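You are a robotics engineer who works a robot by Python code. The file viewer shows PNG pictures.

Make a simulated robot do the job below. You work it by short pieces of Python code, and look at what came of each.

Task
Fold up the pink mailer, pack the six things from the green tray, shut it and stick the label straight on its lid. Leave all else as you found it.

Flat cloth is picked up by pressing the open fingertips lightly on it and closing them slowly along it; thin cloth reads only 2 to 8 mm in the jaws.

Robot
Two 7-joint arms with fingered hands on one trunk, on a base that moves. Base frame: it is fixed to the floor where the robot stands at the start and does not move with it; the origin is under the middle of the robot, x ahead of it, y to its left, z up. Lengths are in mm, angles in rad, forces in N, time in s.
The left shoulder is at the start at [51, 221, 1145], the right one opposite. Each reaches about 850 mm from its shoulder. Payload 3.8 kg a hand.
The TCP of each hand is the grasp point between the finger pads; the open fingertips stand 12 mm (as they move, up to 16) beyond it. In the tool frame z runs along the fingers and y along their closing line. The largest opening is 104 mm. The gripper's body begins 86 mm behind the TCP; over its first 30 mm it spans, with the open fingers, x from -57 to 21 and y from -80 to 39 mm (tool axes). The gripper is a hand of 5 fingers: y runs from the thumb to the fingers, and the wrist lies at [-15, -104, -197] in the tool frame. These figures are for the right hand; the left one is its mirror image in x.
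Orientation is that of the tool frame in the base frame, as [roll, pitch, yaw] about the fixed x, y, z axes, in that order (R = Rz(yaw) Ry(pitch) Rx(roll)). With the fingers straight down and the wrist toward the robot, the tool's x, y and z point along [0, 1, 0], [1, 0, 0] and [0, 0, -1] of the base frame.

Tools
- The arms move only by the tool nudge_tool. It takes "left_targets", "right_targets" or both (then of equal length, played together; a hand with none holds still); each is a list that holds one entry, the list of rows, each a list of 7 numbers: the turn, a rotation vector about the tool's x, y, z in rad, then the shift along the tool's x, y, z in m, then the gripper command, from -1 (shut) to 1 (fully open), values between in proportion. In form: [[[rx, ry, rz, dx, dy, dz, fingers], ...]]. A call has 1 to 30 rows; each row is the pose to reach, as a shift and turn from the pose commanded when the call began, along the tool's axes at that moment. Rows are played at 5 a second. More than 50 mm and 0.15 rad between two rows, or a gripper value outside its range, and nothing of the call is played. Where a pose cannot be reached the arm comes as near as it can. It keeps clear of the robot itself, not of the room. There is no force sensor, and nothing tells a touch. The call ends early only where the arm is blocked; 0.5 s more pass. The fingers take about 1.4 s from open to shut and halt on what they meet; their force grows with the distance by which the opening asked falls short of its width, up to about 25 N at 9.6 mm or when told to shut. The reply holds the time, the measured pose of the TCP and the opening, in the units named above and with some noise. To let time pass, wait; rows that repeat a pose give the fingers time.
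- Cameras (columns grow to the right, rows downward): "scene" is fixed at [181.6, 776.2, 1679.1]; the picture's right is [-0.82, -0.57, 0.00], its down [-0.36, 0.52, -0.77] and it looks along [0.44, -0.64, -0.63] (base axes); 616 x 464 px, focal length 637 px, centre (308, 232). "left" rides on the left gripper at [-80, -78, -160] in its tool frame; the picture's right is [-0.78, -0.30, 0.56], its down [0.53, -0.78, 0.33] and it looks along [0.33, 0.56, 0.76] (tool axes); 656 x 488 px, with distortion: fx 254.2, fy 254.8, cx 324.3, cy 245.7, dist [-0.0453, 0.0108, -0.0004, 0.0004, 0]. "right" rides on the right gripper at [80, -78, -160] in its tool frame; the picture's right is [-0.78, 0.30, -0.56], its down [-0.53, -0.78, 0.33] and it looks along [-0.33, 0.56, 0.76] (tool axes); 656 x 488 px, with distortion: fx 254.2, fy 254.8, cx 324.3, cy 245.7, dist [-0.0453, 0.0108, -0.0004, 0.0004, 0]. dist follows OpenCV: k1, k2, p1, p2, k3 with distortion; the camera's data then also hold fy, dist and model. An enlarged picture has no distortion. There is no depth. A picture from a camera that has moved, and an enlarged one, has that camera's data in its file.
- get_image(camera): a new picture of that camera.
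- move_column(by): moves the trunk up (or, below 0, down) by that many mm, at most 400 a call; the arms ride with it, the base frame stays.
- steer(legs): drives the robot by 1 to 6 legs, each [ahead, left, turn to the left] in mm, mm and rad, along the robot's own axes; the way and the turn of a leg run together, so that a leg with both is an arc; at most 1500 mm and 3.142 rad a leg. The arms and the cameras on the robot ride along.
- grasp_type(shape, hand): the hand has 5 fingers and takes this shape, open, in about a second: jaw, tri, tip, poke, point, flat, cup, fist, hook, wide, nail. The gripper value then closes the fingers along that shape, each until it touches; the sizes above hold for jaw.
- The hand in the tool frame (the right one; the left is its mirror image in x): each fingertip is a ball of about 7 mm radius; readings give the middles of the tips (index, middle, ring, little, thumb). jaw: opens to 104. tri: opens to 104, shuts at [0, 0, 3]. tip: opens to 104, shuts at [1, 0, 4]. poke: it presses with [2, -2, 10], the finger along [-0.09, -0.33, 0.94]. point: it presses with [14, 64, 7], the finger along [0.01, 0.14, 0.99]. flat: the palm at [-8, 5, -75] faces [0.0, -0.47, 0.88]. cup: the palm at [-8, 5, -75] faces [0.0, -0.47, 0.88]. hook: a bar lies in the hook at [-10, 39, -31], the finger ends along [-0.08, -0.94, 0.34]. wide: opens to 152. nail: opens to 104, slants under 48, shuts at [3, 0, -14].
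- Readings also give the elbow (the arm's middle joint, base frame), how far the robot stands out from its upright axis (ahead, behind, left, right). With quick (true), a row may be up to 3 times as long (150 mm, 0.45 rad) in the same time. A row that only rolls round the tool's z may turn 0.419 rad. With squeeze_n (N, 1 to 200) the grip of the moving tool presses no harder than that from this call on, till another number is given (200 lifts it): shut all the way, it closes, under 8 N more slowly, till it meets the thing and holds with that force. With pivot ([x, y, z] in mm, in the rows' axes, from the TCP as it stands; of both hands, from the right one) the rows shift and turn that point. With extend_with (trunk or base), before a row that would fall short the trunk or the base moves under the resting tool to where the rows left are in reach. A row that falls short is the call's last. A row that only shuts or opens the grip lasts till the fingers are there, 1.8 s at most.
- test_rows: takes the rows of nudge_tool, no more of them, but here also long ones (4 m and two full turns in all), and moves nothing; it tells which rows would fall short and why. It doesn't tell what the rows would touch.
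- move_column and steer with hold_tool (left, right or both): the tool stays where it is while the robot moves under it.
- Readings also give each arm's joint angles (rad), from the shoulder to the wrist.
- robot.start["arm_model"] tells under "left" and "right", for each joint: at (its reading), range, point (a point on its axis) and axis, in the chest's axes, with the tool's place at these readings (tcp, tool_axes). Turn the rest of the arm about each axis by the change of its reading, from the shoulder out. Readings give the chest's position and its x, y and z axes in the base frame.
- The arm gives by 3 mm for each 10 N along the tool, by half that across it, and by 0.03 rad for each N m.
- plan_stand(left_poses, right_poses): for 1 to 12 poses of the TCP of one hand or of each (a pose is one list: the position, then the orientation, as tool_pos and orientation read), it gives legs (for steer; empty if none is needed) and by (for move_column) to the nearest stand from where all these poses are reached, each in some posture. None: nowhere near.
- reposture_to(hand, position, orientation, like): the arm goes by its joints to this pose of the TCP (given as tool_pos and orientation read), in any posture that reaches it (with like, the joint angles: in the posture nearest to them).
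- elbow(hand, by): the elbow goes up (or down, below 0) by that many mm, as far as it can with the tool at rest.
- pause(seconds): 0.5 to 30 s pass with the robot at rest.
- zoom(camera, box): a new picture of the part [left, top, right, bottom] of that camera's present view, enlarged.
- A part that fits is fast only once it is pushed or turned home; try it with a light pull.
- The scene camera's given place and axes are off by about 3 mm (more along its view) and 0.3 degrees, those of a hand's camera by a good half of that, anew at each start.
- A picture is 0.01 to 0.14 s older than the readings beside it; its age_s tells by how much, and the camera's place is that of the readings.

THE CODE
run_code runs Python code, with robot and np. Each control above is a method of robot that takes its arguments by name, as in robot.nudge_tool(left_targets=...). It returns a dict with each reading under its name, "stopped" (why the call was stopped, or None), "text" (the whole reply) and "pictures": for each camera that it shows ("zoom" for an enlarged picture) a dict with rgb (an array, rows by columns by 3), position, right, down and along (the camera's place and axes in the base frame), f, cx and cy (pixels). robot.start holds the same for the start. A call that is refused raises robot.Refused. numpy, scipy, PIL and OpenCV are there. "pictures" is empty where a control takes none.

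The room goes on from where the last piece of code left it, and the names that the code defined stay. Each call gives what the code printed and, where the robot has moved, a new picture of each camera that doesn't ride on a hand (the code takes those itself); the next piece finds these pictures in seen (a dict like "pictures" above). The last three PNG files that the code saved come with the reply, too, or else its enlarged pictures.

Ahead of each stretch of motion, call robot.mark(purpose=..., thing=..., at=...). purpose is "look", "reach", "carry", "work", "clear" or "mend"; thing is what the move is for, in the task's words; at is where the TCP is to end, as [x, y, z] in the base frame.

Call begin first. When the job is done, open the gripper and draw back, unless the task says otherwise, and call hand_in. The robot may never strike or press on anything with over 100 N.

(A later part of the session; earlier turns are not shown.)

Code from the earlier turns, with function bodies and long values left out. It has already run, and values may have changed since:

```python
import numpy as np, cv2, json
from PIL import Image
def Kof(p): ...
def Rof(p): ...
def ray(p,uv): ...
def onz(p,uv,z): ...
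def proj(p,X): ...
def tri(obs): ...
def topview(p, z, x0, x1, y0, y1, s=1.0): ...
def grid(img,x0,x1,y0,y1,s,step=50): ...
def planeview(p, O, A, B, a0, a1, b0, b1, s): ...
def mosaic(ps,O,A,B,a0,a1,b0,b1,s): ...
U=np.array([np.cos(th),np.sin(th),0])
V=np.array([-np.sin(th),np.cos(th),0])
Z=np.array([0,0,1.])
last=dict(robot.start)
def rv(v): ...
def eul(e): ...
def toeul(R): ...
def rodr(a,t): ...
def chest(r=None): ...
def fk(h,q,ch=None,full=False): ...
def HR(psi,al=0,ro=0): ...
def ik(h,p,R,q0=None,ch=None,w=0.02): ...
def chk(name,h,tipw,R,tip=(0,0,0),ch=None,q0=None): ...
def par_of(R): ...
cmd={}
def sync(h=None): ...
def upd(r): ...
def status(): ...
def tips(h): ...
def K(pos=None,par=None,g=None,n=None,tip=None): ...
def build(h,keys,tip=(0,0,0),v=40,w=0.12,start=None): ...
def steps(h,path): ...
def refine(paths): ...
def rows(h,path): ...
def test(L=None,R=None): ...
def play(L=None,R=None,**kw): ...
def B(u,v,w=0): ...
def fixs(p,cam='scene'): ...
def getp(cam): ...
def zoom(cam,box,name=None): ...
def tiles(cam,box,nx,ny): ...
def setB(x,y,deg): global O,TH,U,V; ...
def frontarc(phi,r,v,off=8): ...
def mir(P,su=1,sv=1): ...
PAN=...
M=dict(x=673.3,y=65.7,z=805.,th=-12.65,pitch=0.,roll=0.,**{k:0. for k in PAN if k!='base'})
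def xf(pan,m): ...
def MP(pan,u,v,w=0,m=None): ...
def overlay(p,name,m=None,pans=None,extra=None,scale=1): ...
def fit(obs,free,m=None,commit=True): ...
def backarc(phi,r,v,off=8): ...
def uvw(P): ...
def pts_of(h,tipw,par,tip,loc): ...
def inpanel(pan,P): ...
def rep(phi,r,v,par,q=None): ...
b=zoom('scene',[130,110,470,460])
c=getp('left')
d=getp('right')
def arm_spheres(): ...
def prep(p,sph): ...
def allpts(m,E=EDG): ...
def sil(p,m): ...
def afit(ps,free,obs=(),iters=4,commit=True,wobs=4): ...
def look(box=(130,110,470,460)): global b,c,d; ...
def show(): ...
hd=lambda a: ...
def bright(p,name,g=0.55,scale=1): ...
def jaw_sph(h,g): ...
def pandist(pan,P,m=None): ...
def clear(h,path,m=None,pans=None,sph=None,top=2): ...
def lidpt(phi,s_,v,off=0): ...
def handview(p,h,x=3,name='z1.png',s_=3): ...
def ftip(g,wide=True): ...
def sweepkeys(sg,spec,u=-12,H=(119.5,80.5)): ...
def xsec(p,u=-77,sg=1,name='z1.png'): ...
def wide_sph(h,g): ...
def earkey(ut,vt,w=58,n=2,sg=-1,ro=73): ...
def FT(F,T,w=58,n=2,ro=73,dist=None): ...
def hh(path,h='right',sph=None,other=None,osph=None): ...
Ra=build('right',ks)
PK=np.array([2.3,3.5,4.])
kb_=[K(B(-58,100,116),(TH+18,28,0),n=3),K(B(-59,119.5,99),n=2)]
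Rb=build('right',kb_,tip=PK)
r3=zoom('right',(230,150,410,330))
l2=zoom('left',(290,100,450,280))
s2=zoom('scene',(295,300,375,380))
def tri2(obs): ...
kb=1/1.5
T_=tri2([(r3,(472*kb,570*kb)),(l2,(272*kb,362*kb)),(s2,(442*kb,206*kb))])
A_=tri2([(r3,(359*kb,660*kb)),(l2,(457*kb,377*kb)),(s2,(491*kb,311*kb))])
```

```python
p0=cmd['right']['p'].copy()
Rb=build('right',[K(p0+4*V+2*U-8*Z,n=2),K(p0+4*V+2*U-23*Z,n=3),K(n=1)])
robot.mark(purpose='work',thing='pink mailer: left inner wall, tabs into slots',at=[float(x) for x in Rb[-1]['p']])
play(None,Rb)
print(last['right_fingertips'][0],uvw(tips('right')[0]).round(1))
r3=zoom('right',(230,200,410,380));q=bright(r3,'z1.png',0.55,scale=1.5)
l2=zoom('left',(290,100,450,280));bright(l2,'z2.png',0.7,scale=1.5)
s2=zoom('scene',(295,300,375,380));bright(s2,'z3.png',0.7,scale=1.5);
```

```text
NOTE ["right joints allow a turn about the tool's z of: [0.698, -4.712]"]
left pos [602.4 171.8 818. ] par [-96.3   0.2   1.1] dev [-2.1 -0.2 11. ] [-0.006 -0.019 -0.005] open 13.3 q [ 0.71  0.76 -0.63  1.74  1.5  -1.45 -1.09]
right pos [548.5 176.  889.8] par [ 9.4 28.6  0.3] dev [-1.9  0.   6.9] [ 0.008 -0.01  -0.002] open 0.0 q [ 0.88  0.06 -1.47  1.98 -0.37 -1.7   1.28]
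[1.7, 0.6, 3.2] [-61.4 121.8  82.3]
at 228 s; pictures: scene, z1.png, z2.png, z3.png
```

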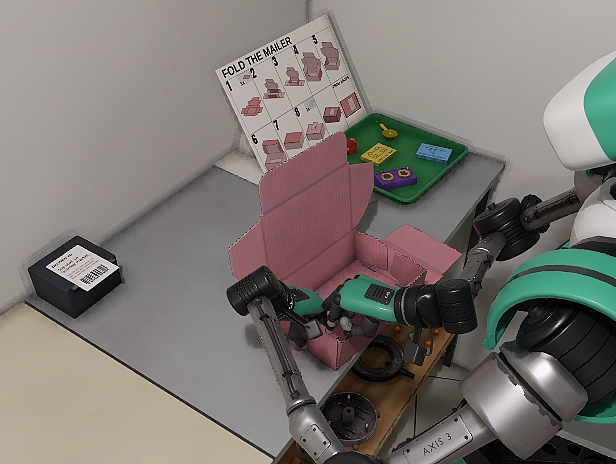

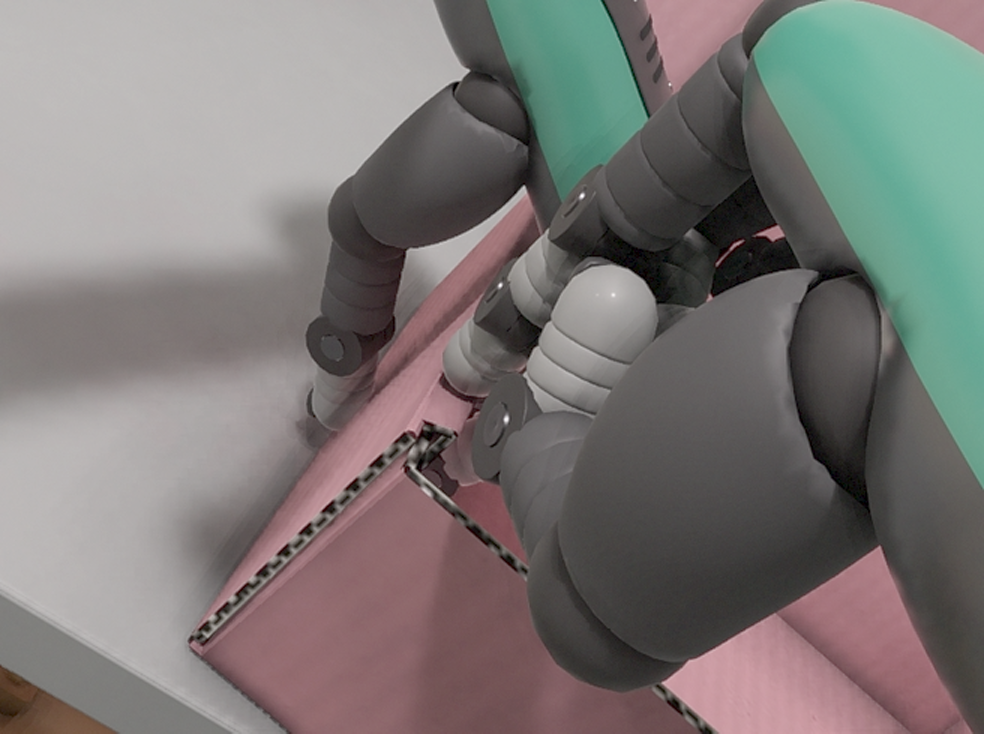

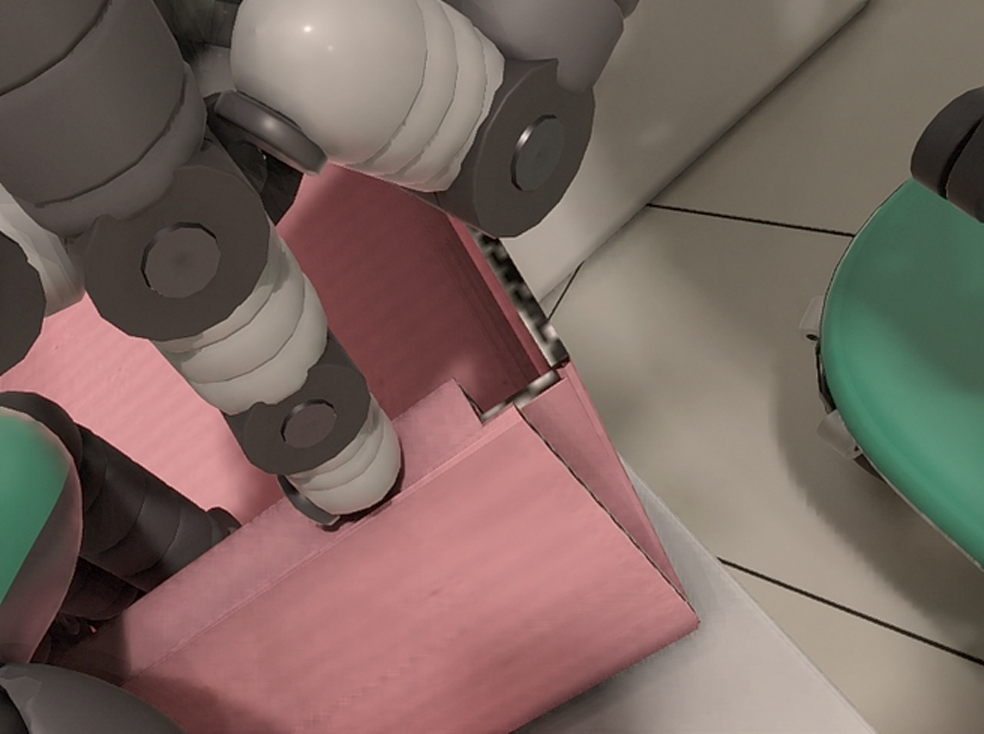

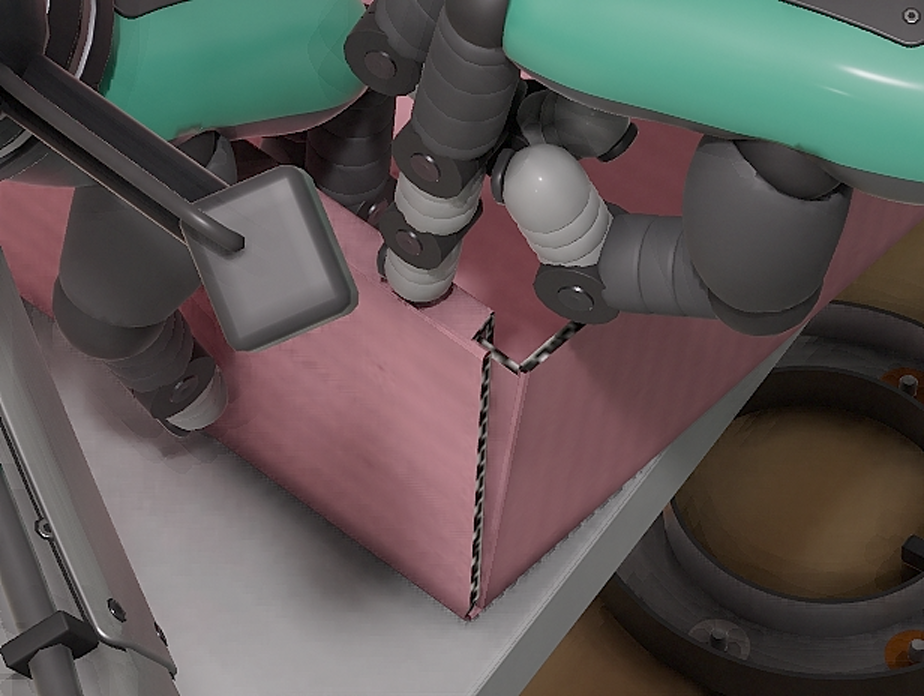

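```python
T_=tri2([(r3,(470*kb,362*kb)),(l2,(343*kb,460*kb)),(s2,(420*kb,272*kb))]);A_=tri2([(r3,(455*kb,433*kb)),(l2,(455*kb,379*kb)),(s2,(491*kb,311*kb))])
A2=tri2([(r3,(424*kb,423*kb)),(l2,(480*kb,421*kb)),(s2,(471*kb,338*kb))]);A3=tri2([(r3,(410*kb,432*kb)),(l2,(516*kb,404*kb)),(s2,(484*kb,356*kb))]);A4=tri2([(r3,(190*kb,640*kb)),(l2,(697*kb,627*kb)),(s2,(468*kb,617*kb))])
print('tip',uvw(T_).round(1),'inner top',uvw(A_).round(1),'spine outer',uvw(A2).round(1),'outer top',uvw(A3).round(1),'foot',uvw(A4).round(1))
r4=zoom('right',(305,285,355,335));bright(r4,'z1.png',0.6,1.6)
l4=zoom('left',(340,170,410,240));bright(l4,'z2.png',0.7,1.6);
```

```text
tip [-62.1 123.2  85.8] inner top [-76.7 119.   82.1] spine outer [-76.5 124.1  79.1] outer top [-81.1 125.5  79.2] foot [-79.5 125.9   1.4]
at 228 s; pictures: z1.png, z2.png
```

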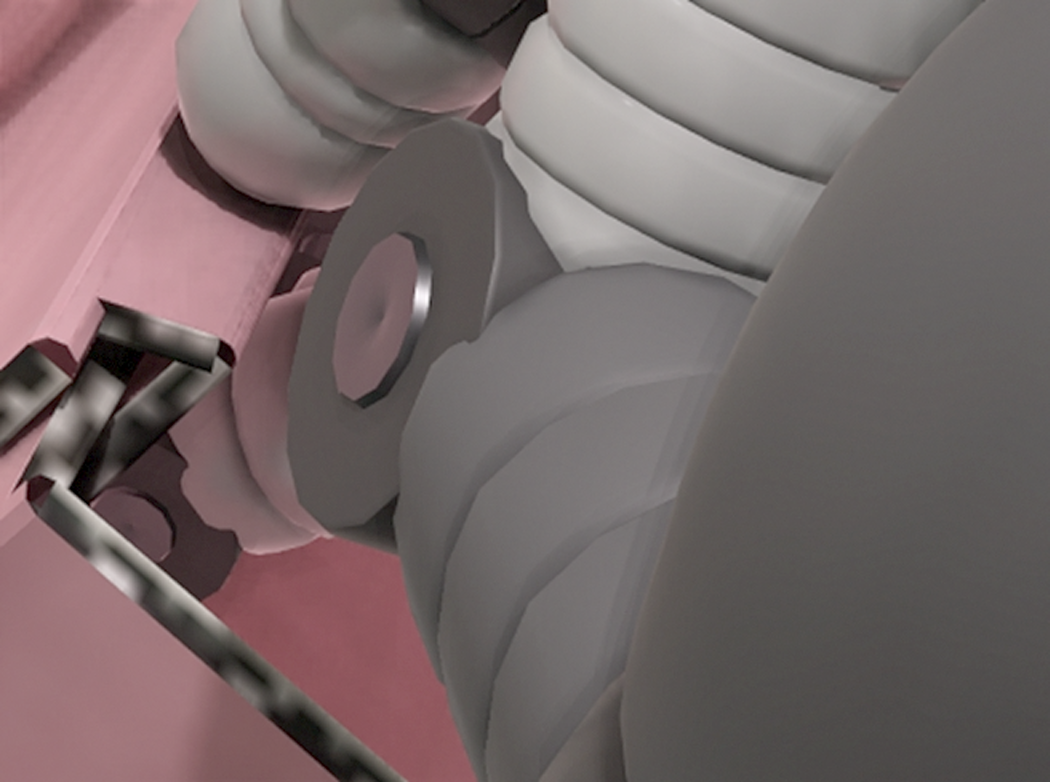

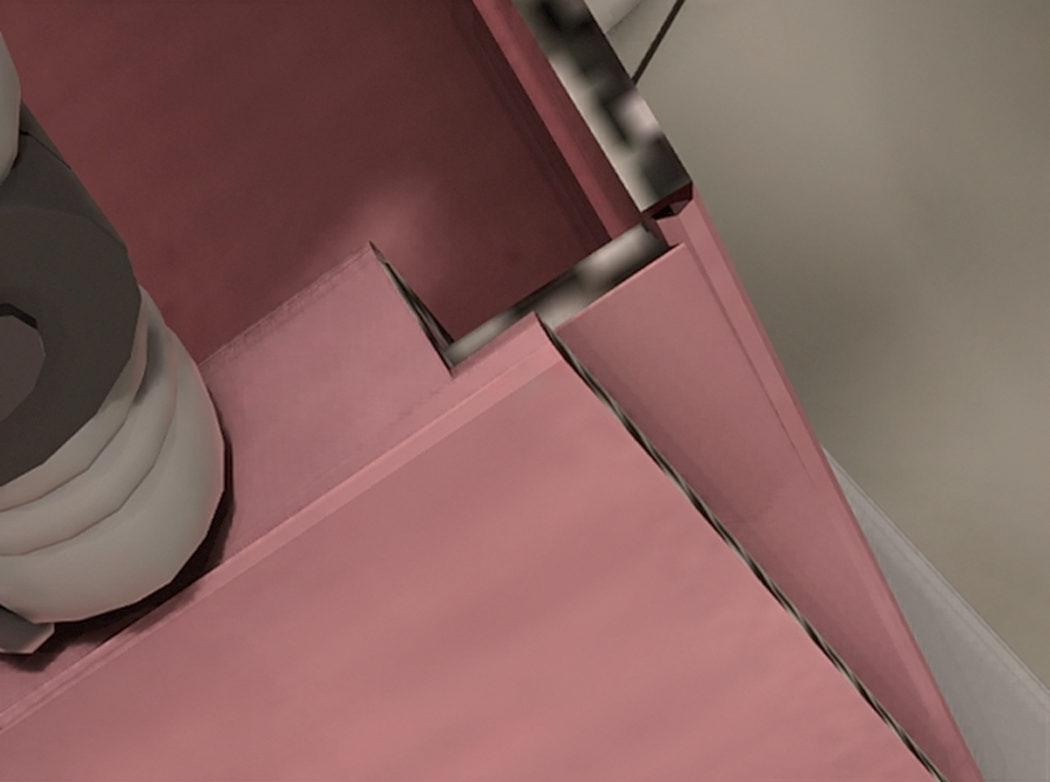

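```python
p0=cmd['right']['p'].copy();pl=cmd['left']['p'].copy()
Rb=build('right',[K(p0-1.5*V-5*Z,n=2),K(n=4)])
L=build('left',[K(pl+[0,0,4],n=2),K(pl+[0,0,6],None,-0.80,n=2),K(n=2)])
play(L,Rb)
print(last['left_fingertips'],uvw(tips('right')[0]).round(1))
r4=zoom('right',(305,285,355,335));bright(r4,'z1.png',0.6,1.3)
l4=zoom('left',(340,170,410,240));bright(l4,'z2.png',0.7,1.3);
s2=zoom('scene',(295,300,375,380));bright(s2,'z3.png',0.7,scale=1.5);
```

```text
NOTE ["left joints allow a turn about the tool's z of: [2.269, -1.047]", "right joints allow a turn about the tool's z of: [0.698, -4.712]"]
left pos [599.9 172.5 813.9] par [-96.   -0.1   0.3] dev [-4.6  0.5  0.9] [ 0.002 -0.005 -0.   ] open 16.1 q [ 0.7   0.76 -0.63  1.74  1.49 -1.45 -1.08]
right pos [548.1 175.2 888.6] par [ 9.4 29.1  0.5] dev [-2.   0.7 10.7] [ 0.012 -0.017 -0.003] open 0.0 q [ 0.88  0.07 -1.47  1.98 -0.38 -1.7   1.29]
[[-5.6, 12.8, 3.2], [11.2, 13.7, 4.2], [26.6, 15.2, -0.4], [42.3, 17.1, -12.7], [-0.1, -10.0, 0.6]] [-61.7 120.9  81.1]
at 229 s; pictures: scene, z1.png, z2.png, z3.png
```

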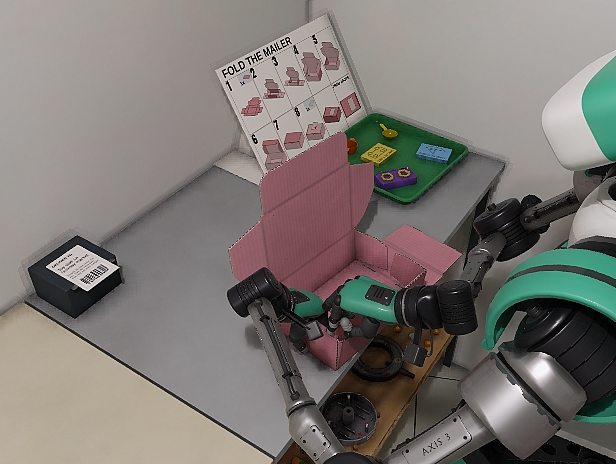

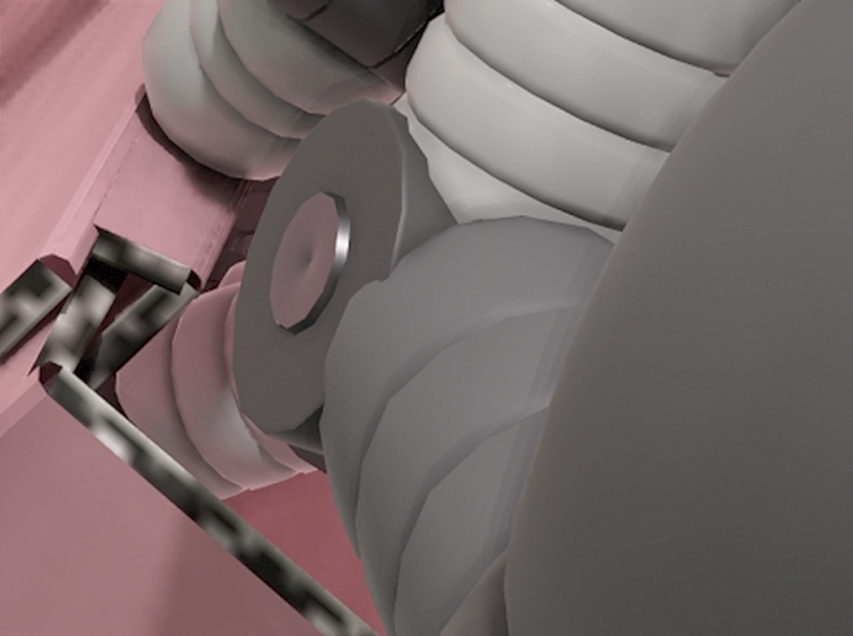

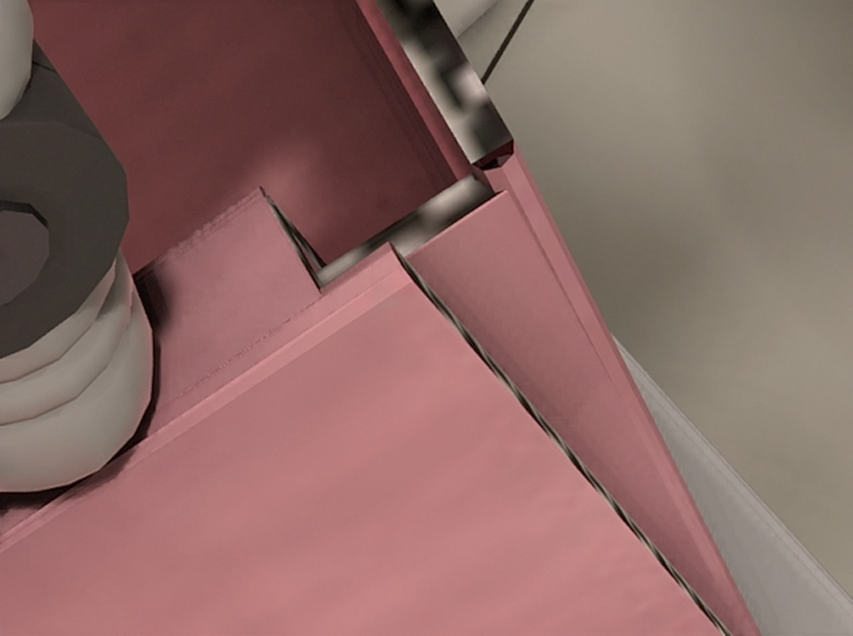

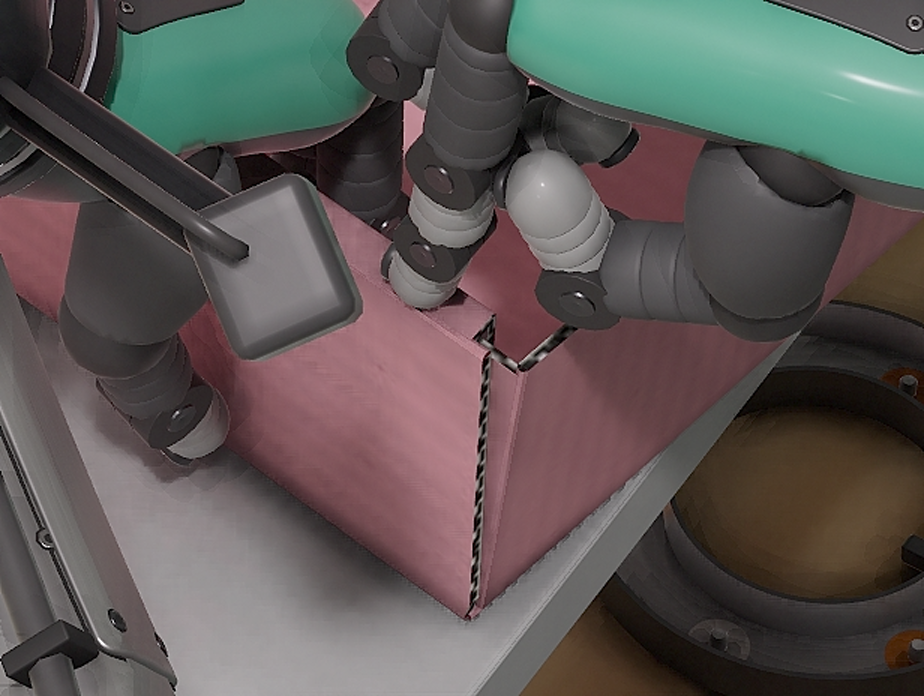

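```python
PK=np.array([2.1,0.4,3.0])
pl=cmd['left']['p'].copy()
ks=[K(B(-64,120,94),n=2),K(B(-100,106,90),(TH+16,20,0),n=3),K(B(-101,102,63),n=2),K(B(-85.5,102,62),n=3),K(n=1)]
Rb=build('right',ks,tip=PK)
L=build('left',[K((pl[0],pl[1],808),None,-1.0,n=3),K(n=8)])
test(L,Rb)
robot.mark(purpose='mend',thing='pink mailer: front wall',at=[float(x) for x in Rb[-1]['p']])
play(L,Rb,squeeze_n=10)
print(last['left_fingertips'],uvw(tips('right')[0]).round(1))
l4=zoom('left',(340,140,440,260));bright(l4,'z2.png',0.7,1.3);
s2=zoom('scene',(295,300,375,380));bright(s2,'z3.png',0.7,scale=1.5);
```

```text
11 rows; every row is in reach
left fingertips at the last pose, as now bent (base frame): [[594.0, 160.0, 806.0], [611.0, 157.0, 805.0], [627.0, 155.0, 809.0], [641.0, 151.0, 821.0], [603.0, 182.0, 808.0]]
right fingertips at the last pose, as now bent (base frame): [[523.0, 162.0, 869.0], [502.0, 148.0, 914.0], [499.0, 131.0, 921.0], [497.0, 119.0, 925.0], [503.0, 163.0, 909.0]]
NOTE ["left joints allow a turn about the tool's z of: [2.269, -1.222]", "right joints allow a turn about the tool's z of: [0.524, -4.712]"]
left pos [601.8 172.7 813.8] par [-96.1   0.3   0.3] dev [-2.7  0.7  5.8] [-0.006 -0.004 -0.002] open 12.6 q [ 0.7   0.76 -0.63  1.73  1.5  -1.44 -1.09]
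right pos [521.  159.7 870.7] par [ 7.3 20.  -0.2] dev [-1.4 -0.1  1. ] [-0.003  0.    -0.003] open 0.0 q [ 0.83  0.07 -1.44  2.03 -0.29 -1.8   1.26]
[[-5.4, 10.2, 2.9], [10.8, 11.7, 3.0], [27.3, 10.3, 0.1], [42.6, 10.8, -11.6], [-0.3, -9.9, 2.7]] [-88.9 102.3  63.8]
at 232 s; pictures: scene, z2.png, z3.png
```

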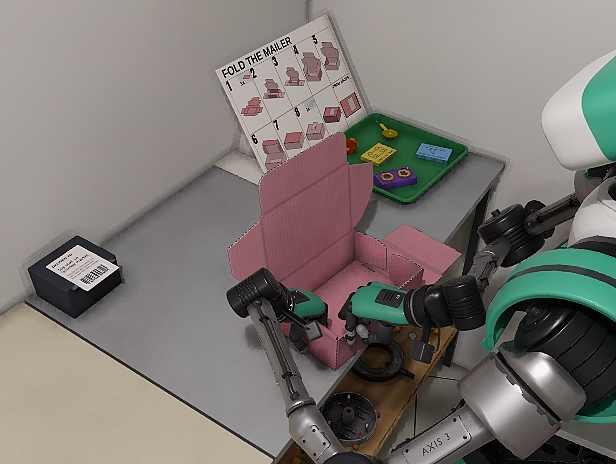

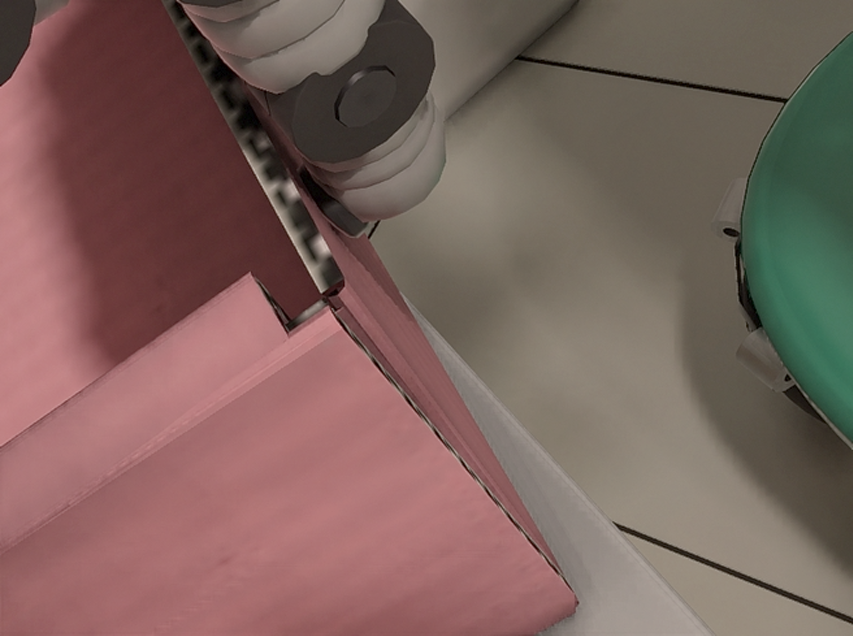

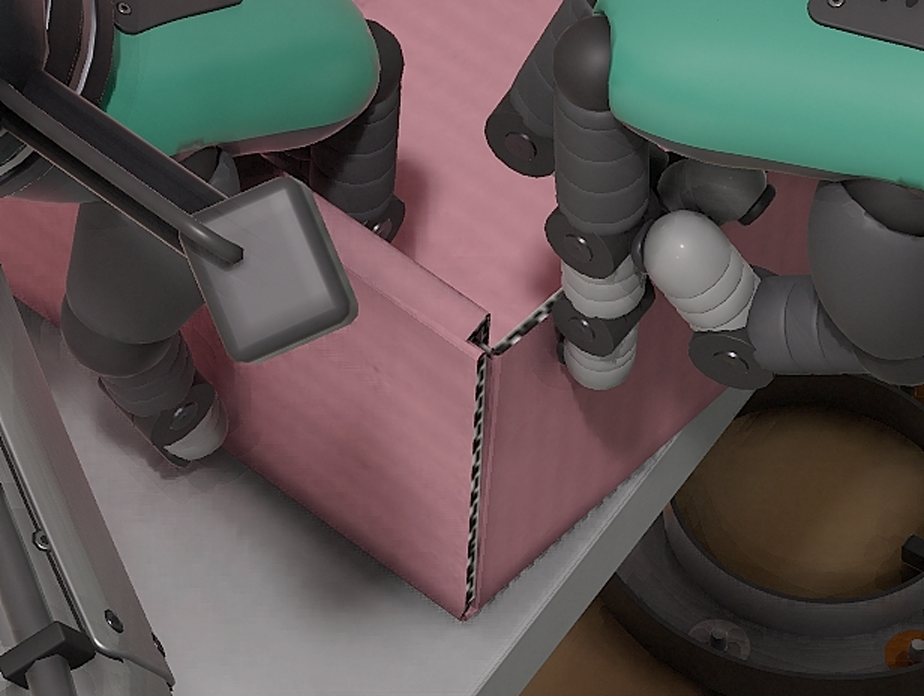

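```python
import inspect
status()
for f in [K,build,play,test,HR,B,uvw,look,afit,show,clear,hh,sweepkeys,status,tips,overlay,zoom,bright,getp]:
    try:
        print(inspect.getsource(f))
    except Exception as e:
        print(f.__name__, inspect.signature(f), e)
print(M)
```

```text
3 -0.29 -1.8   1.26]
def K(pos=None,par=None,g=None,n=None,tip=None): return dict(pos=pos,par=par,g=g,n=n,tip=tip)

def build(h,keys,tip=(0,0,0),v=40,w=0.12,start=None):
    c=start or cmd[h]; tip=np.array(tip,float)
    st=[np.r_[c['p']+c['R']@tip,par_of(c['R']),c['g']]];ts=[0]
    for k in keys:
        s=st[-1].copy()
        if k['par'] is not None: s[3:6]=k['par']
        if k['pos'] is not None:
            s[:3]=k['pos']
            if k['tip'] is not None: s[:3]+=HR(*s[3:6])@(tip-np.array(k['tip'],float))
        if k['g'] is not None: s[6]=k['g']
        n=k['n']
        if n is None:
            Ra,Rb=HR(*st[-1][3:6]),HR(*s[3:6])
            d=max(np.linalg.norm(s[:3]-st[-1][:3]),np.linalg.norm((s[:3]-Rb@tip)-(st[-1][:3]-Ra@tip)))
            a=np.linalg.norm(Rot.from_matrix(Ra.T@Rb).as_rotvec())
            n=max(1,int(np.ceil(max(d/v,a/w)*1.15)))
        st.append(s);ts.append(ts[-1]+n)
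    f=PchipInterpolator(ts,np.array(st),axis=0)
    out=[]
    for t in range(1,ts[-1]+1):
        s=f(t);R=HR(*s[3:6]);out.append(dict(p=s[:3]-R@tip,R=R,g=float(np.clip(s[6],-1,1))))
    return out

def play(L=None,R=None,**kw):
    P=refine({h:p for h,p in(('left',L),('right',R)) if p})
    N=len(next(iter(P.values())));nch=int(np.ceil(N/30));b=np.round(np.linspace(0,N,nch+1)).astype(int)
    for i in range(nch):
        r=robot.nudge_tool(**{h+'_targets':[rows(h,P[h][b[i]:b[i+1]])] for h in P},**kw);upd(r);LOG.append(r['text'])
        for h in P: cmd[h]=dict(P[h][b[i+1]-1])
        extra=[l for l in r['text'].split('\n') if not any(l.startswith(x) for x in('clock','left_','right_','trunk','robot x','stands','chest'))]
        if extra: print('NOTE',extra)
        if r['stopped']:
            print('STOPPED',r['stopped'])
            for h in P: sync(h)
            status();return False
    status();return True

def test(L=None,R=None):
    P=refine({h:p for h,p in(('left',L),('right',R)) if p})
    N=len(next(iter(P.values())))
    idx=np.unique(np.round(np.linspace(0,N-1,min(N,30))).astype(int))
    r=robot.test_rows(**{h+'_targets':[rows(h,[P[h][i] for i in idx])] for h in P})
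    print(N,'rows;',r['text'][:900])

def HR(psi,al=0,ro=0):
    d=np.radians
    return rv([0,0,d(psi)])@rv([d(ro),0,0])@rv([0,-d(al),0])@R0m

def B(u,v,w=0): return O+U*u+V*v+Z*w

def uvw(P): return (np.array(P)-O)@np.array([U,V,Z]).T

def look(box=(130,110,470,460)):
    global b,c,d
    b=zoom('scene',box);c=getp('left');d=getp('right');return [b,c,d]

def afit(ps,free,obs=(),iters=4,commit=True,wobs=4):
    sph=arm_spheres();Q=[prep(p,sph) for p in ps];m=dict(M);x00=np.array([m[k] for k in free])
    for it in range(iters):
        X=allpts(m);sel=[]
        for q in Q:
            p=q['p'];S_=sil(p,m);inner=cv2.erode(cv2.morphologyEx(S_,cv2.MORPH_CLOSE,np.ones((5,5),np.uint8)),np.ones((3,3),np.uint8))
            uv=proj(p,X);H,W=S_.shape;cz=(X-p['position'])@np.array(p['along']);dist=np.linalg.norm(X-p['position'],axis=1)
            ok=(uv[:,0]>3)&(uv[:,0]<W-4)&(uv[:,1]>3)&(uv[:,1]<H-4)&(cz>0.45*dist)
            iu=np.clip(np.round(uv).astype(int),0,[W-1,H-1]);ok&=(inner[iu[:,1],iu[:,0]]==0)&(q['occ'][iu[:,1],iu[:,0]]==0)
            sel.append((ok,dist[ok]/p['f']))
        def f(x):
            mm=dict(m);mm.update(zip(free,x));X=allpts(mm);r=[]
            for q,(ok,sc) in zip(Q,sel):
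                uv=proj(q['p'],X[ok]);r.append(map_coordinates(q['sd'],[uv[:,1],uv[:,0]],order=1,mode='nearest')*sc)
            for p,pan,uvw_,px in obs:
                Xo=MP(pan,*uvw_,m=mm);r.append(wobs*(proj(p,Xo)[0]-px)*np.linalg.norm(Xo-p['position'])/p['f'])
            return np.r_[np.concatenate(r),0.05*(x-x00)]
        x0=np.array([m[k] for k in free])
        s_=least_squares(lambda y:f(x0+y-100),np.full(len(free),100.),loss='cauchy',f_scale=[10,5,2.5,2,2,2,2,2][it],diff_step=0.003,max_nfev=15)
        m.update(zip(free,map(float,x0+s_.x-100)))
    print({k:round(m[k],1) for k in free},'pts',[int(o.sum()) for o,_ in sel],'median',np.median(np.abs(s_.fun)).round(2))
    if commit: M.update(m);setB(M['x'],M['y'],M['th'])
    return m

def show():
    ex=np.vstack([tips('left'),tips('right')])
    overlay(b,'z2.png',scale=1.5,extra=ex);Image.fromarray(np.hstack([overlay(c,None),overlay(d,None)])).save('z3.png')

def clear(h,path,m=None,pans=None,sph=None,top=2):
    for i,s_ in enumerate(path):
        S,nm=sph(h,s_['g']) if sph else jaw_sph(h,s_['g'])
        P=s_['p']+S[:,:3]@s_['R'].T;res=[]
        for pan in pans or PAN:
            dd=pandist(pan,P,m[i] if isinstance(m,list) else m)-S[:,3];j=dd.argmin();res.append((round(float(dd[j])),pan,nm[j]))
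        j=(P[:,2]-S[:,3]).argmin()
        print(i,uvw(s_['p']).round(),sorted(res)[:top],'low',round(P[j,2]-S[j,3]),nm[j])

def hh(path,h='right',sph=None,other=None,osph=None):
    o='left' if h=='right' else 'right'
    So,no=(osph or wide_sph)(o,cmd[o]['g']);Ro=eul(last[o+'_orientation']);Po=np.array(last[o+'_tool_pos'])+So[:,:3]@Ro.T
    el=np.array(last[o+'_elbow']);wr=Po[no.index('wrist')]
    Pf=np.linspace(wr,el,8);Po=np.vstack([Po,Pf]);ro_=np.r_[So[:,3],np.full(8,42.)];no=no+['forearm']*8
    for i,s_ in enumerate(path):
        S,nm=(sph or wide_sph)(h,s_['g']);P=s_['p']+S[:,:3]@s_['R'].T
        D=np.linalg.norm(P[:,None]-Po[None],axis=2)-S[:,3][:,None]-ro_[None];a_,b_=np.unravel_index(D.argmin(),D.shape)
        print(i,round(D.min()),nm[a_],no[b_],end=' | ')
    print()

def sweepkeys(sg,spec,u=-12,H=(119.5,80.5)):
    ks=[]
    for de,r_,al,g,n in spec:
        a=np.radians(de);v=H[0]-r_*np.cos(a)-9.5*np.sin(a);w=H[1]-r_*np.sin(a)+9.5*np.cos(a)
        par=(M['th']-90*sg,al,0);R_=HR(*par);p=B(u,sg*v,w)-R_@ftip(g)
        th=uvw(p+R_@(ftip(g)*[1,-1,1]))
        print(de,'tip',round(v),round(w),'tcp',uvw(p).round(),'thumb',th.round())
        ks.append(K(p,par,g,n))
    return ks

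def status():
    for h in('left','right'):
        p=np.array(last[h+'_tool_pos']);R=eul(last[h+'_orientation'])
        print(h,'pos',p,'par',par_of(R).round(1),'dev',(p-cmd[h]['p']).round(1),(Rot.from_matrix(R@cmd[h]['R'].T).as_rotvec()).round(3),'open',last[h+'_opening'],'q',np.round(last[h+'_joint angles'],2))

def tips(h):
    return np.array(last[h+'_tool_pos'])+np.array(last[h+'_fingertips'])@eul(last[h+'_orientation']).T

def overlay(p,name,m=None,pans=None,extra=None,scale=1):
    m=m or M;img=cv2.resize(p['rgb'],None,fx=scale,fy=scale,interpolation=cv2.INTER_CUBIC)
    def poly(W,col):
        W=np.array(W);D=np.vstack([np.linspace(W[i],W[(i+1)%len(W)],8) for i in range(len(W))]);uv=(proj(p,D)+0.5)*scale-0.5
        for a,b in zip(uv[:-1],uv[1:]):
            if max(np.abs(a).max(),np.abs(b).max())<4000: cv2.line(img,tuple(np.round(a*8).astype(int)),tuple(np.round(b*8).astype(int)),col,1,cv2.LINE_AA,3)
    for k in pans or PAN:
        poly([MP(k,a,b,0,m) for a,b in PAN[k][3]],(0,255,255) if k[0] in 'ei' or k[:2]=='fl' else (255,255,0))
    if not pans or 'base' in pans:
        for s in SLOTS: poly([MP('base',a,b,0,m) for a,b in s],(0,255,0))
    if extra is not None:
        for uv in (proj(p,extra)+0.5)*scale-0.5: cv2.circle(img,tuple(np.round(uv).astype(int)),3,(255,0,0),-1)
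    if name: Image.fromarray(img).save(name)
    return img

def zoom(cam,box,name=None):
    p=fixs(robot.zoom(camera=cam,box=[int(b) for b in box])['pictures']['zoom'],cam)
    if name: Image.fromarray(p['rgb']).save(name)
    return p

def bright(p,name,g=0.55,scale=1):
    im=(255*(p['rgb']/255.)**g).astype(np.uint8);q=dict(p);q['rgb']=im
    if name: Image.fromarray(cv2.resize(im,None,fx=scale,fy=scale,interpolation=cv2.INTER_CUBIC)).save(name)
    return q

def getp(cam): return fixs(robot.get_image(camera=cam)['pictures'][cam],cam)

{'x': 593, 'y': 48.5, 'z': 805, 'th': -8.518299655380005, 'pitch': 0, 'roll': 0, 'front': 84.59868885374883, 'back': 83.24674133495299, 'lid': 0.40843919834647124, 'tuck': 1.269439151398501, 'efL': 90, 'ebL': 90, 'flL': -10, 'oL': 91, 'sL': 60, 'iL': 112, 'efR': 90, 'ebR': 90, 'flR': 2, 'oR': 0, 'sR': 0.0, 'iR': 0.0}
at 232 s; pictures: none, as the robot has not moved
```

```python
status()
look()
Image.fromarray(cv2.resize(b['rgb'],None,fx=1.5,fy=1.5)).save('z1.png')
Image.fromarray(np.hstack([bright(c,None)['rgb'],bright(d,None)['rgb']])).save('z2.png')
s=getp('scene');Image.fromarray(cv2.resize(s['rgb'],None,fx=2,fy=2,interpolation=cv2.INTER_CUBIC)).save('z3.png')
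print(uvw(tips('left')).round(), uvw(tips('right')).round())
```

```text
left pos [601.8 172.7 813.8] par [-96.1   0.3   0.3] dev [-2.7  0.7  5.8] [-0.006 -0.004 -0.002] open 12.6 q [ 0.7   0.76 -0.63  1.73  1.5  -1.44 -1.09]
right pos [521.  159.7 870.7] par [ 7.3 20.  -0.2] dev [-1.4 -0.1  1. ] [-0.003  0.    -0.003] open 0.0 q [ 0.83  0.07 -1.44  2.03 -0.29 -1.8   1.26]
[[-15. 114.   6.]
 [  2. 113.   6.]
 [ 18. 115.   9.]
 [ 33. 115.  21.]
 [-10. 134.   6.]] [[ -89.  102.   64.]
 [-104.   85.  109.]
 [-105.   69.  115.]
 [-105.   56.  120.]
 [-105.  100.  103.]]
at 232 s; pictures: z1.png, z2.png, z3.png
```

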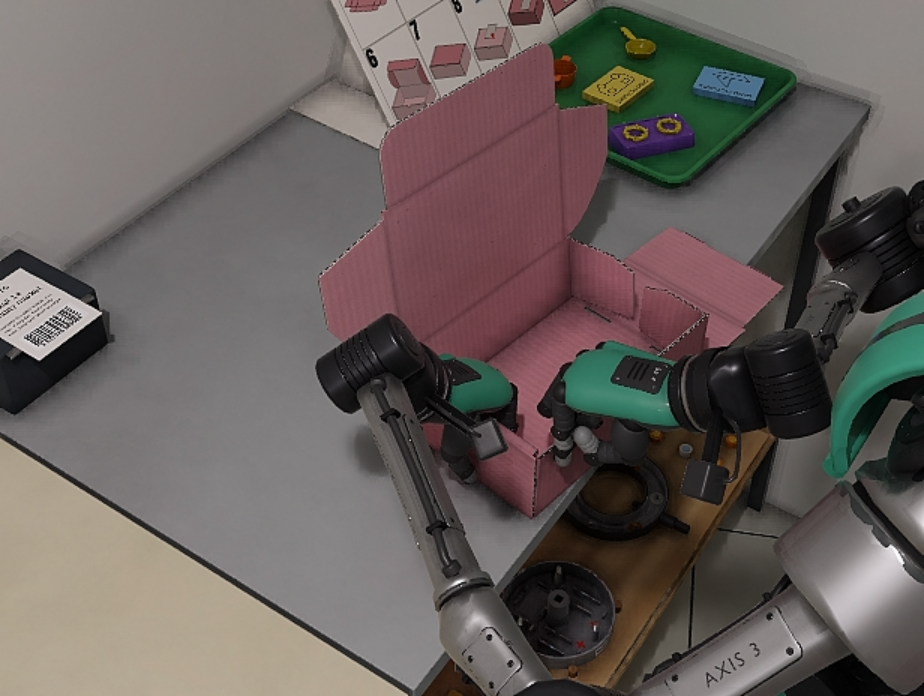

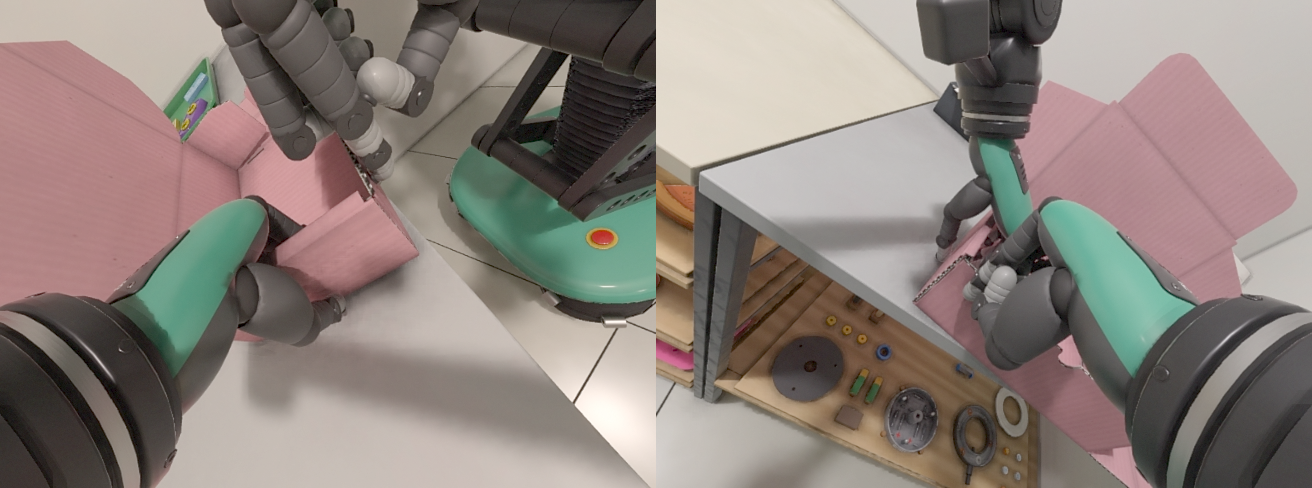

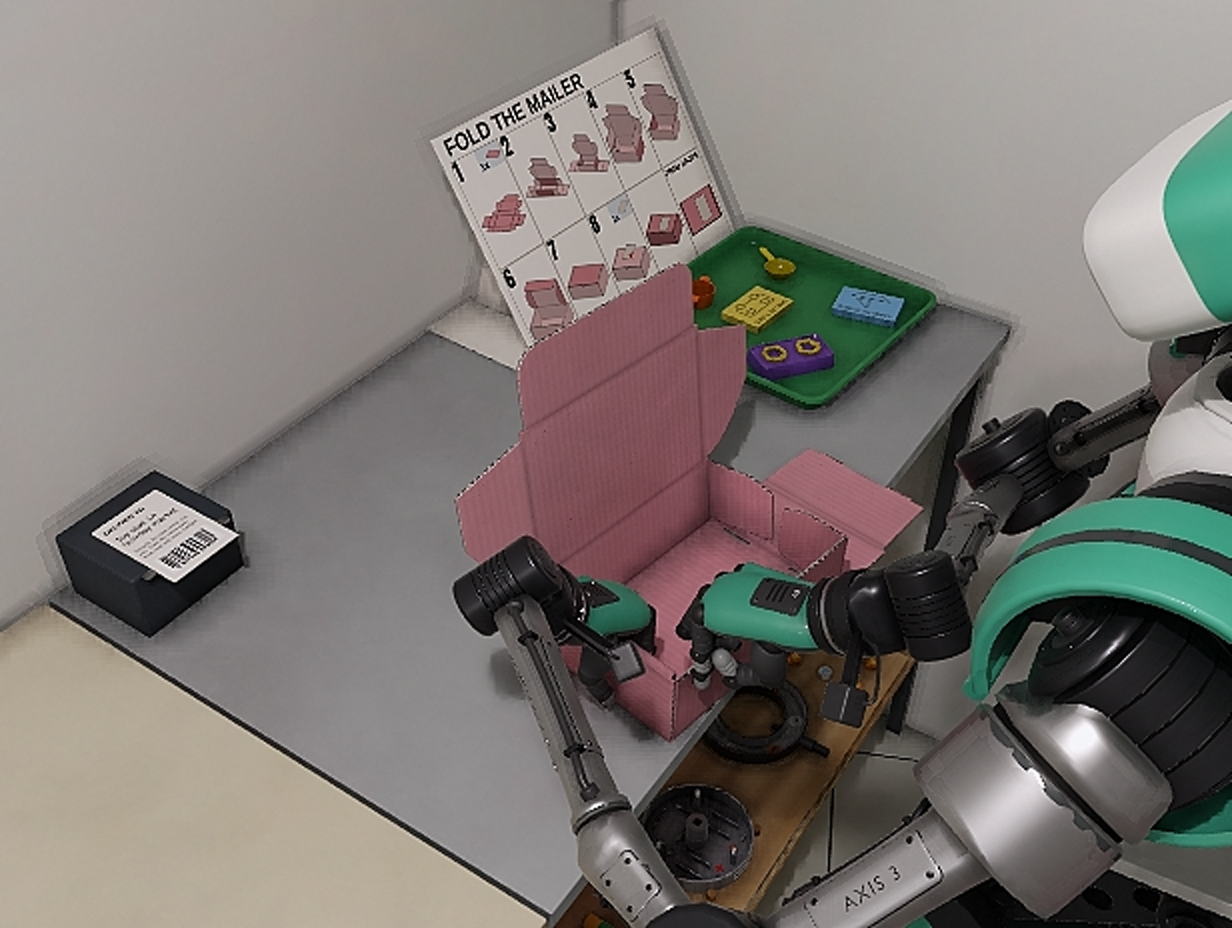

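```python
z=zoom('left',(260,130,440,310));bright(z,'z1.png',0.7,1.5)
z_=zoom('scene',(240,270,380,385));bright(z_,'z2.png',0.6,1.5)
z__=zoom('right',(230,180,410,340));bright(z__,'z3.png',0.7,1.5)
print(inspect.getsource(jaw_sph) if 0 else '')
print(jaw_sph('right',1)[0].round(), jaw_sph('right',1)[1])
print(last['right_fingertips'])
```

```text
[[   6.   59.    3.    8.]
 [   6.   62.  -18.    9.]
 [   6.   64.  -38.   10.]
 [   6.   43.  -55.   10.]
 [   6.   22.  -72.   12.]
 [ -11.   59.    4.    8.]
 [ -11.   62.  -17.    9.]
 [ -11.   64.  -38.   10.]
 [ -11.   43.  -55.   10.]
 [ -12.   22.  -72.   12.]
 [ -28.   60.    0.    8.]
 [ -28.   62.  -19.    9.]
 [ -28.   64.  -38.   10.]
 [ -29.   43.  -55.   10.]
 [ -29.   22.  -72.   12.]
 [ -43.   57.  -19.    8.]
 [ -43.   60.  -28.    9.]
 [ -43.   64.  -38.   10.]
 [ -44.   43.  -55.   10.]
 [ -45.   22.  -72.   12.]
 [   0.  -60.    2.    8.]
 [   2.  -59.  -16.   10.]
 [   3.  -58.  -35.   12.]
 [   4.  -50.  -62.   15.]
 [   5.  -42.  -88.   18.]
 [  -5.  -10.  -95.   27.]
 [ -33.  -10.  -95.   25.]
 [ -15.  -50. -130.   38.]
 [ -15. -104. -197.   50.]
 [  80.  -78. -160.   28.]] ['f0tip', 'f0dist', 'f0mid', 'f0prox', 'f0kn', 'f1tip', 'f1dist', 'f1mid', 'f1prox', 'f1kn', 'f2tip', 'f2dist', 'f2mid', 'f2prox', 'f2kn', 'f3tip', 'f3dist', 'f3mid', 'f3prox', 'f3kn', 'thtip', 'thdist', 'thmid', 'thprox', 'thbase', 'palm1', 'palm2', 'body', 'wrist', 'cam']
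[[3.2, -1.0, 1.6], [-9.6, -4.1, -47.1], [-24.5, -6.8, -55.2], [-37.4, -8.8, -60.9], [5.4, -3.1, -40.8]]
at 232 s; pictures: z1.png, z2.png, z3.png
```

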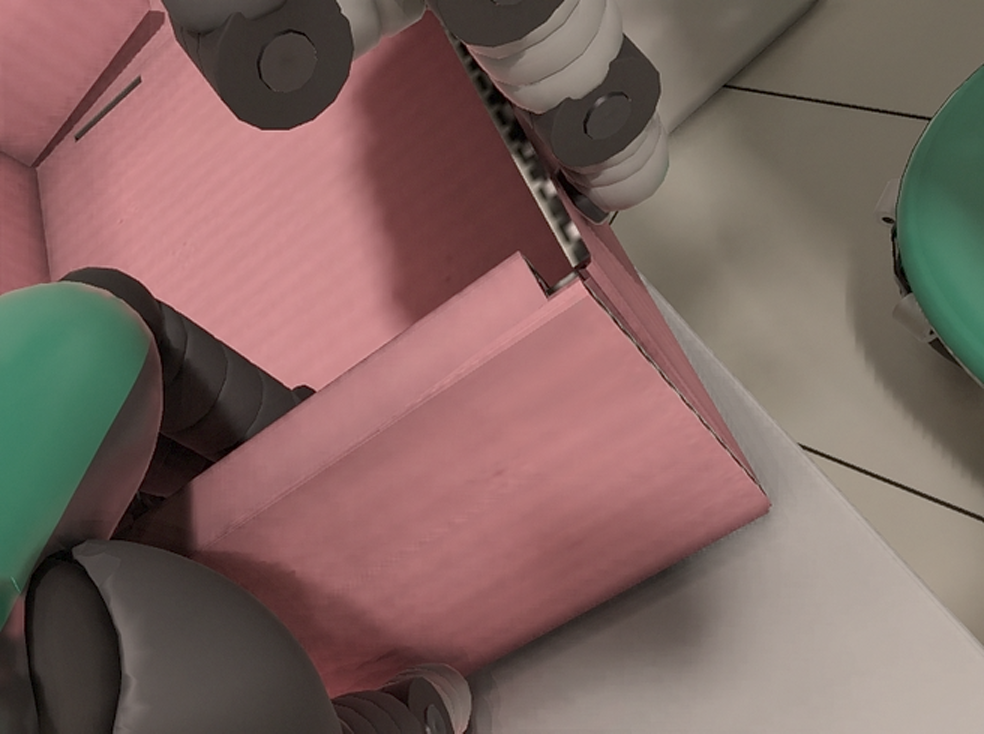

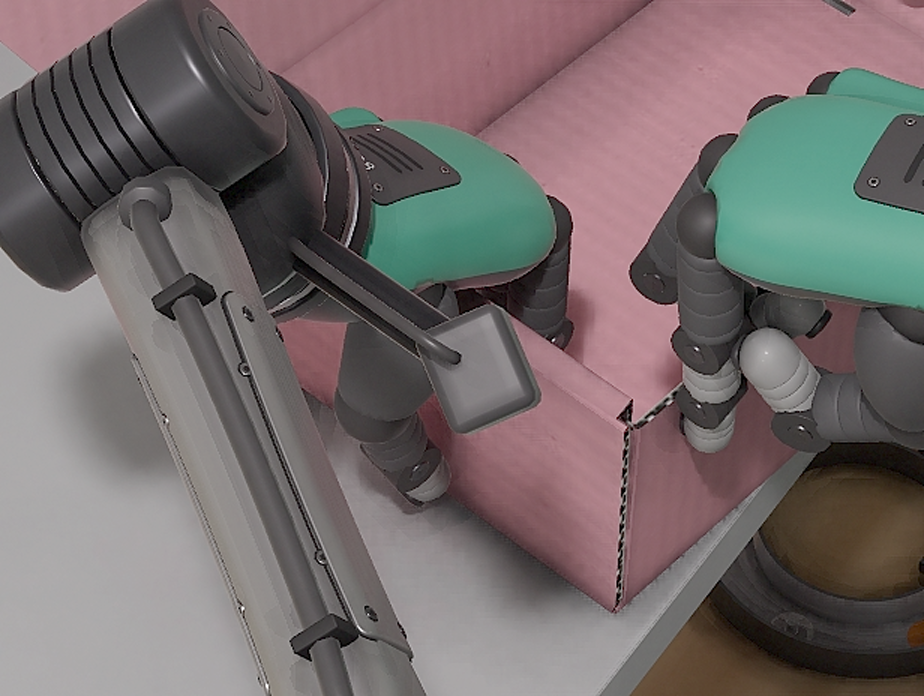

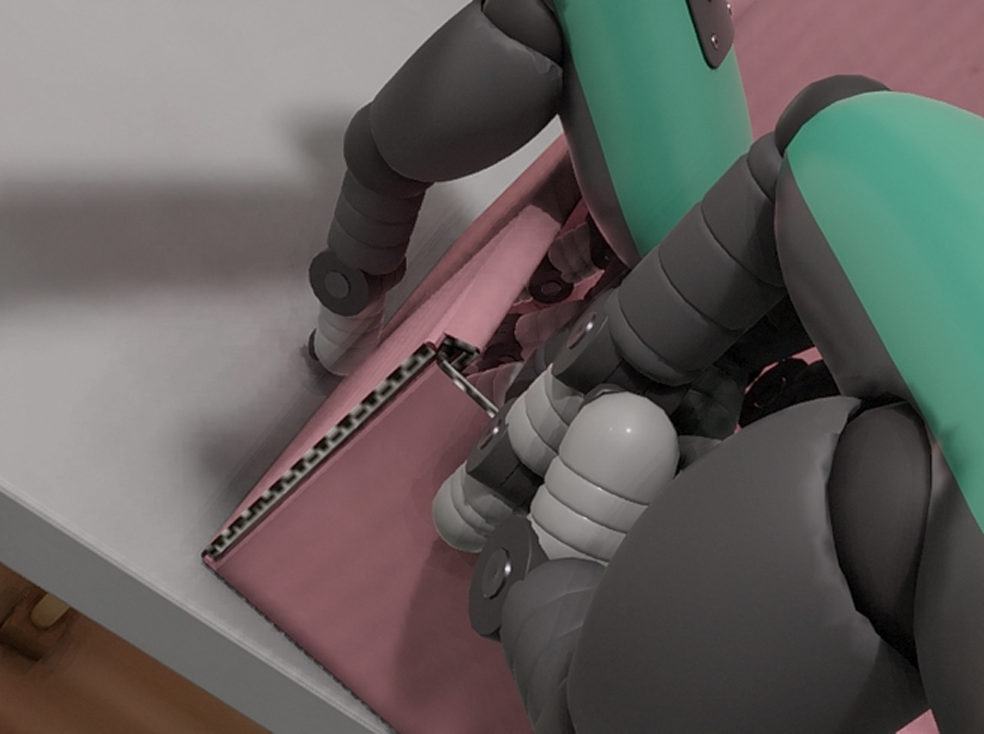

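```python
e1=zoom('scene',(335,205,435,305));bright(e1,'z1.png',0.6,1.5)
e2=zoom('left',(170,80,290,200));bright(e2,'z2.png',0.7,1.5)
print(e1['rgb'].shape,e2['rgb'].shape)
print({k:PAN[k] for k in('ebR','efR','back')})
```

```text
(464, 616, 3) (489, 656, 3)
{'ebR': ('back', (0, -120), (-1, 0), [(82, -120), (82, -191), (85, -195), (139, -195), (151, -172), (155, -120)]), 'efR': ('front', (0, -120), (-1, 0), [(-82, -120), (-82, -191), (-85, -195), (-139, -195), (-151, -172), (-155, -120)]), 'back': ('base', (79, 0), (0, -1), [(79, -120), (157, -120), (157, 120), (79, 120)])}
at 232 s; pictures: z1.png, z2.png
```

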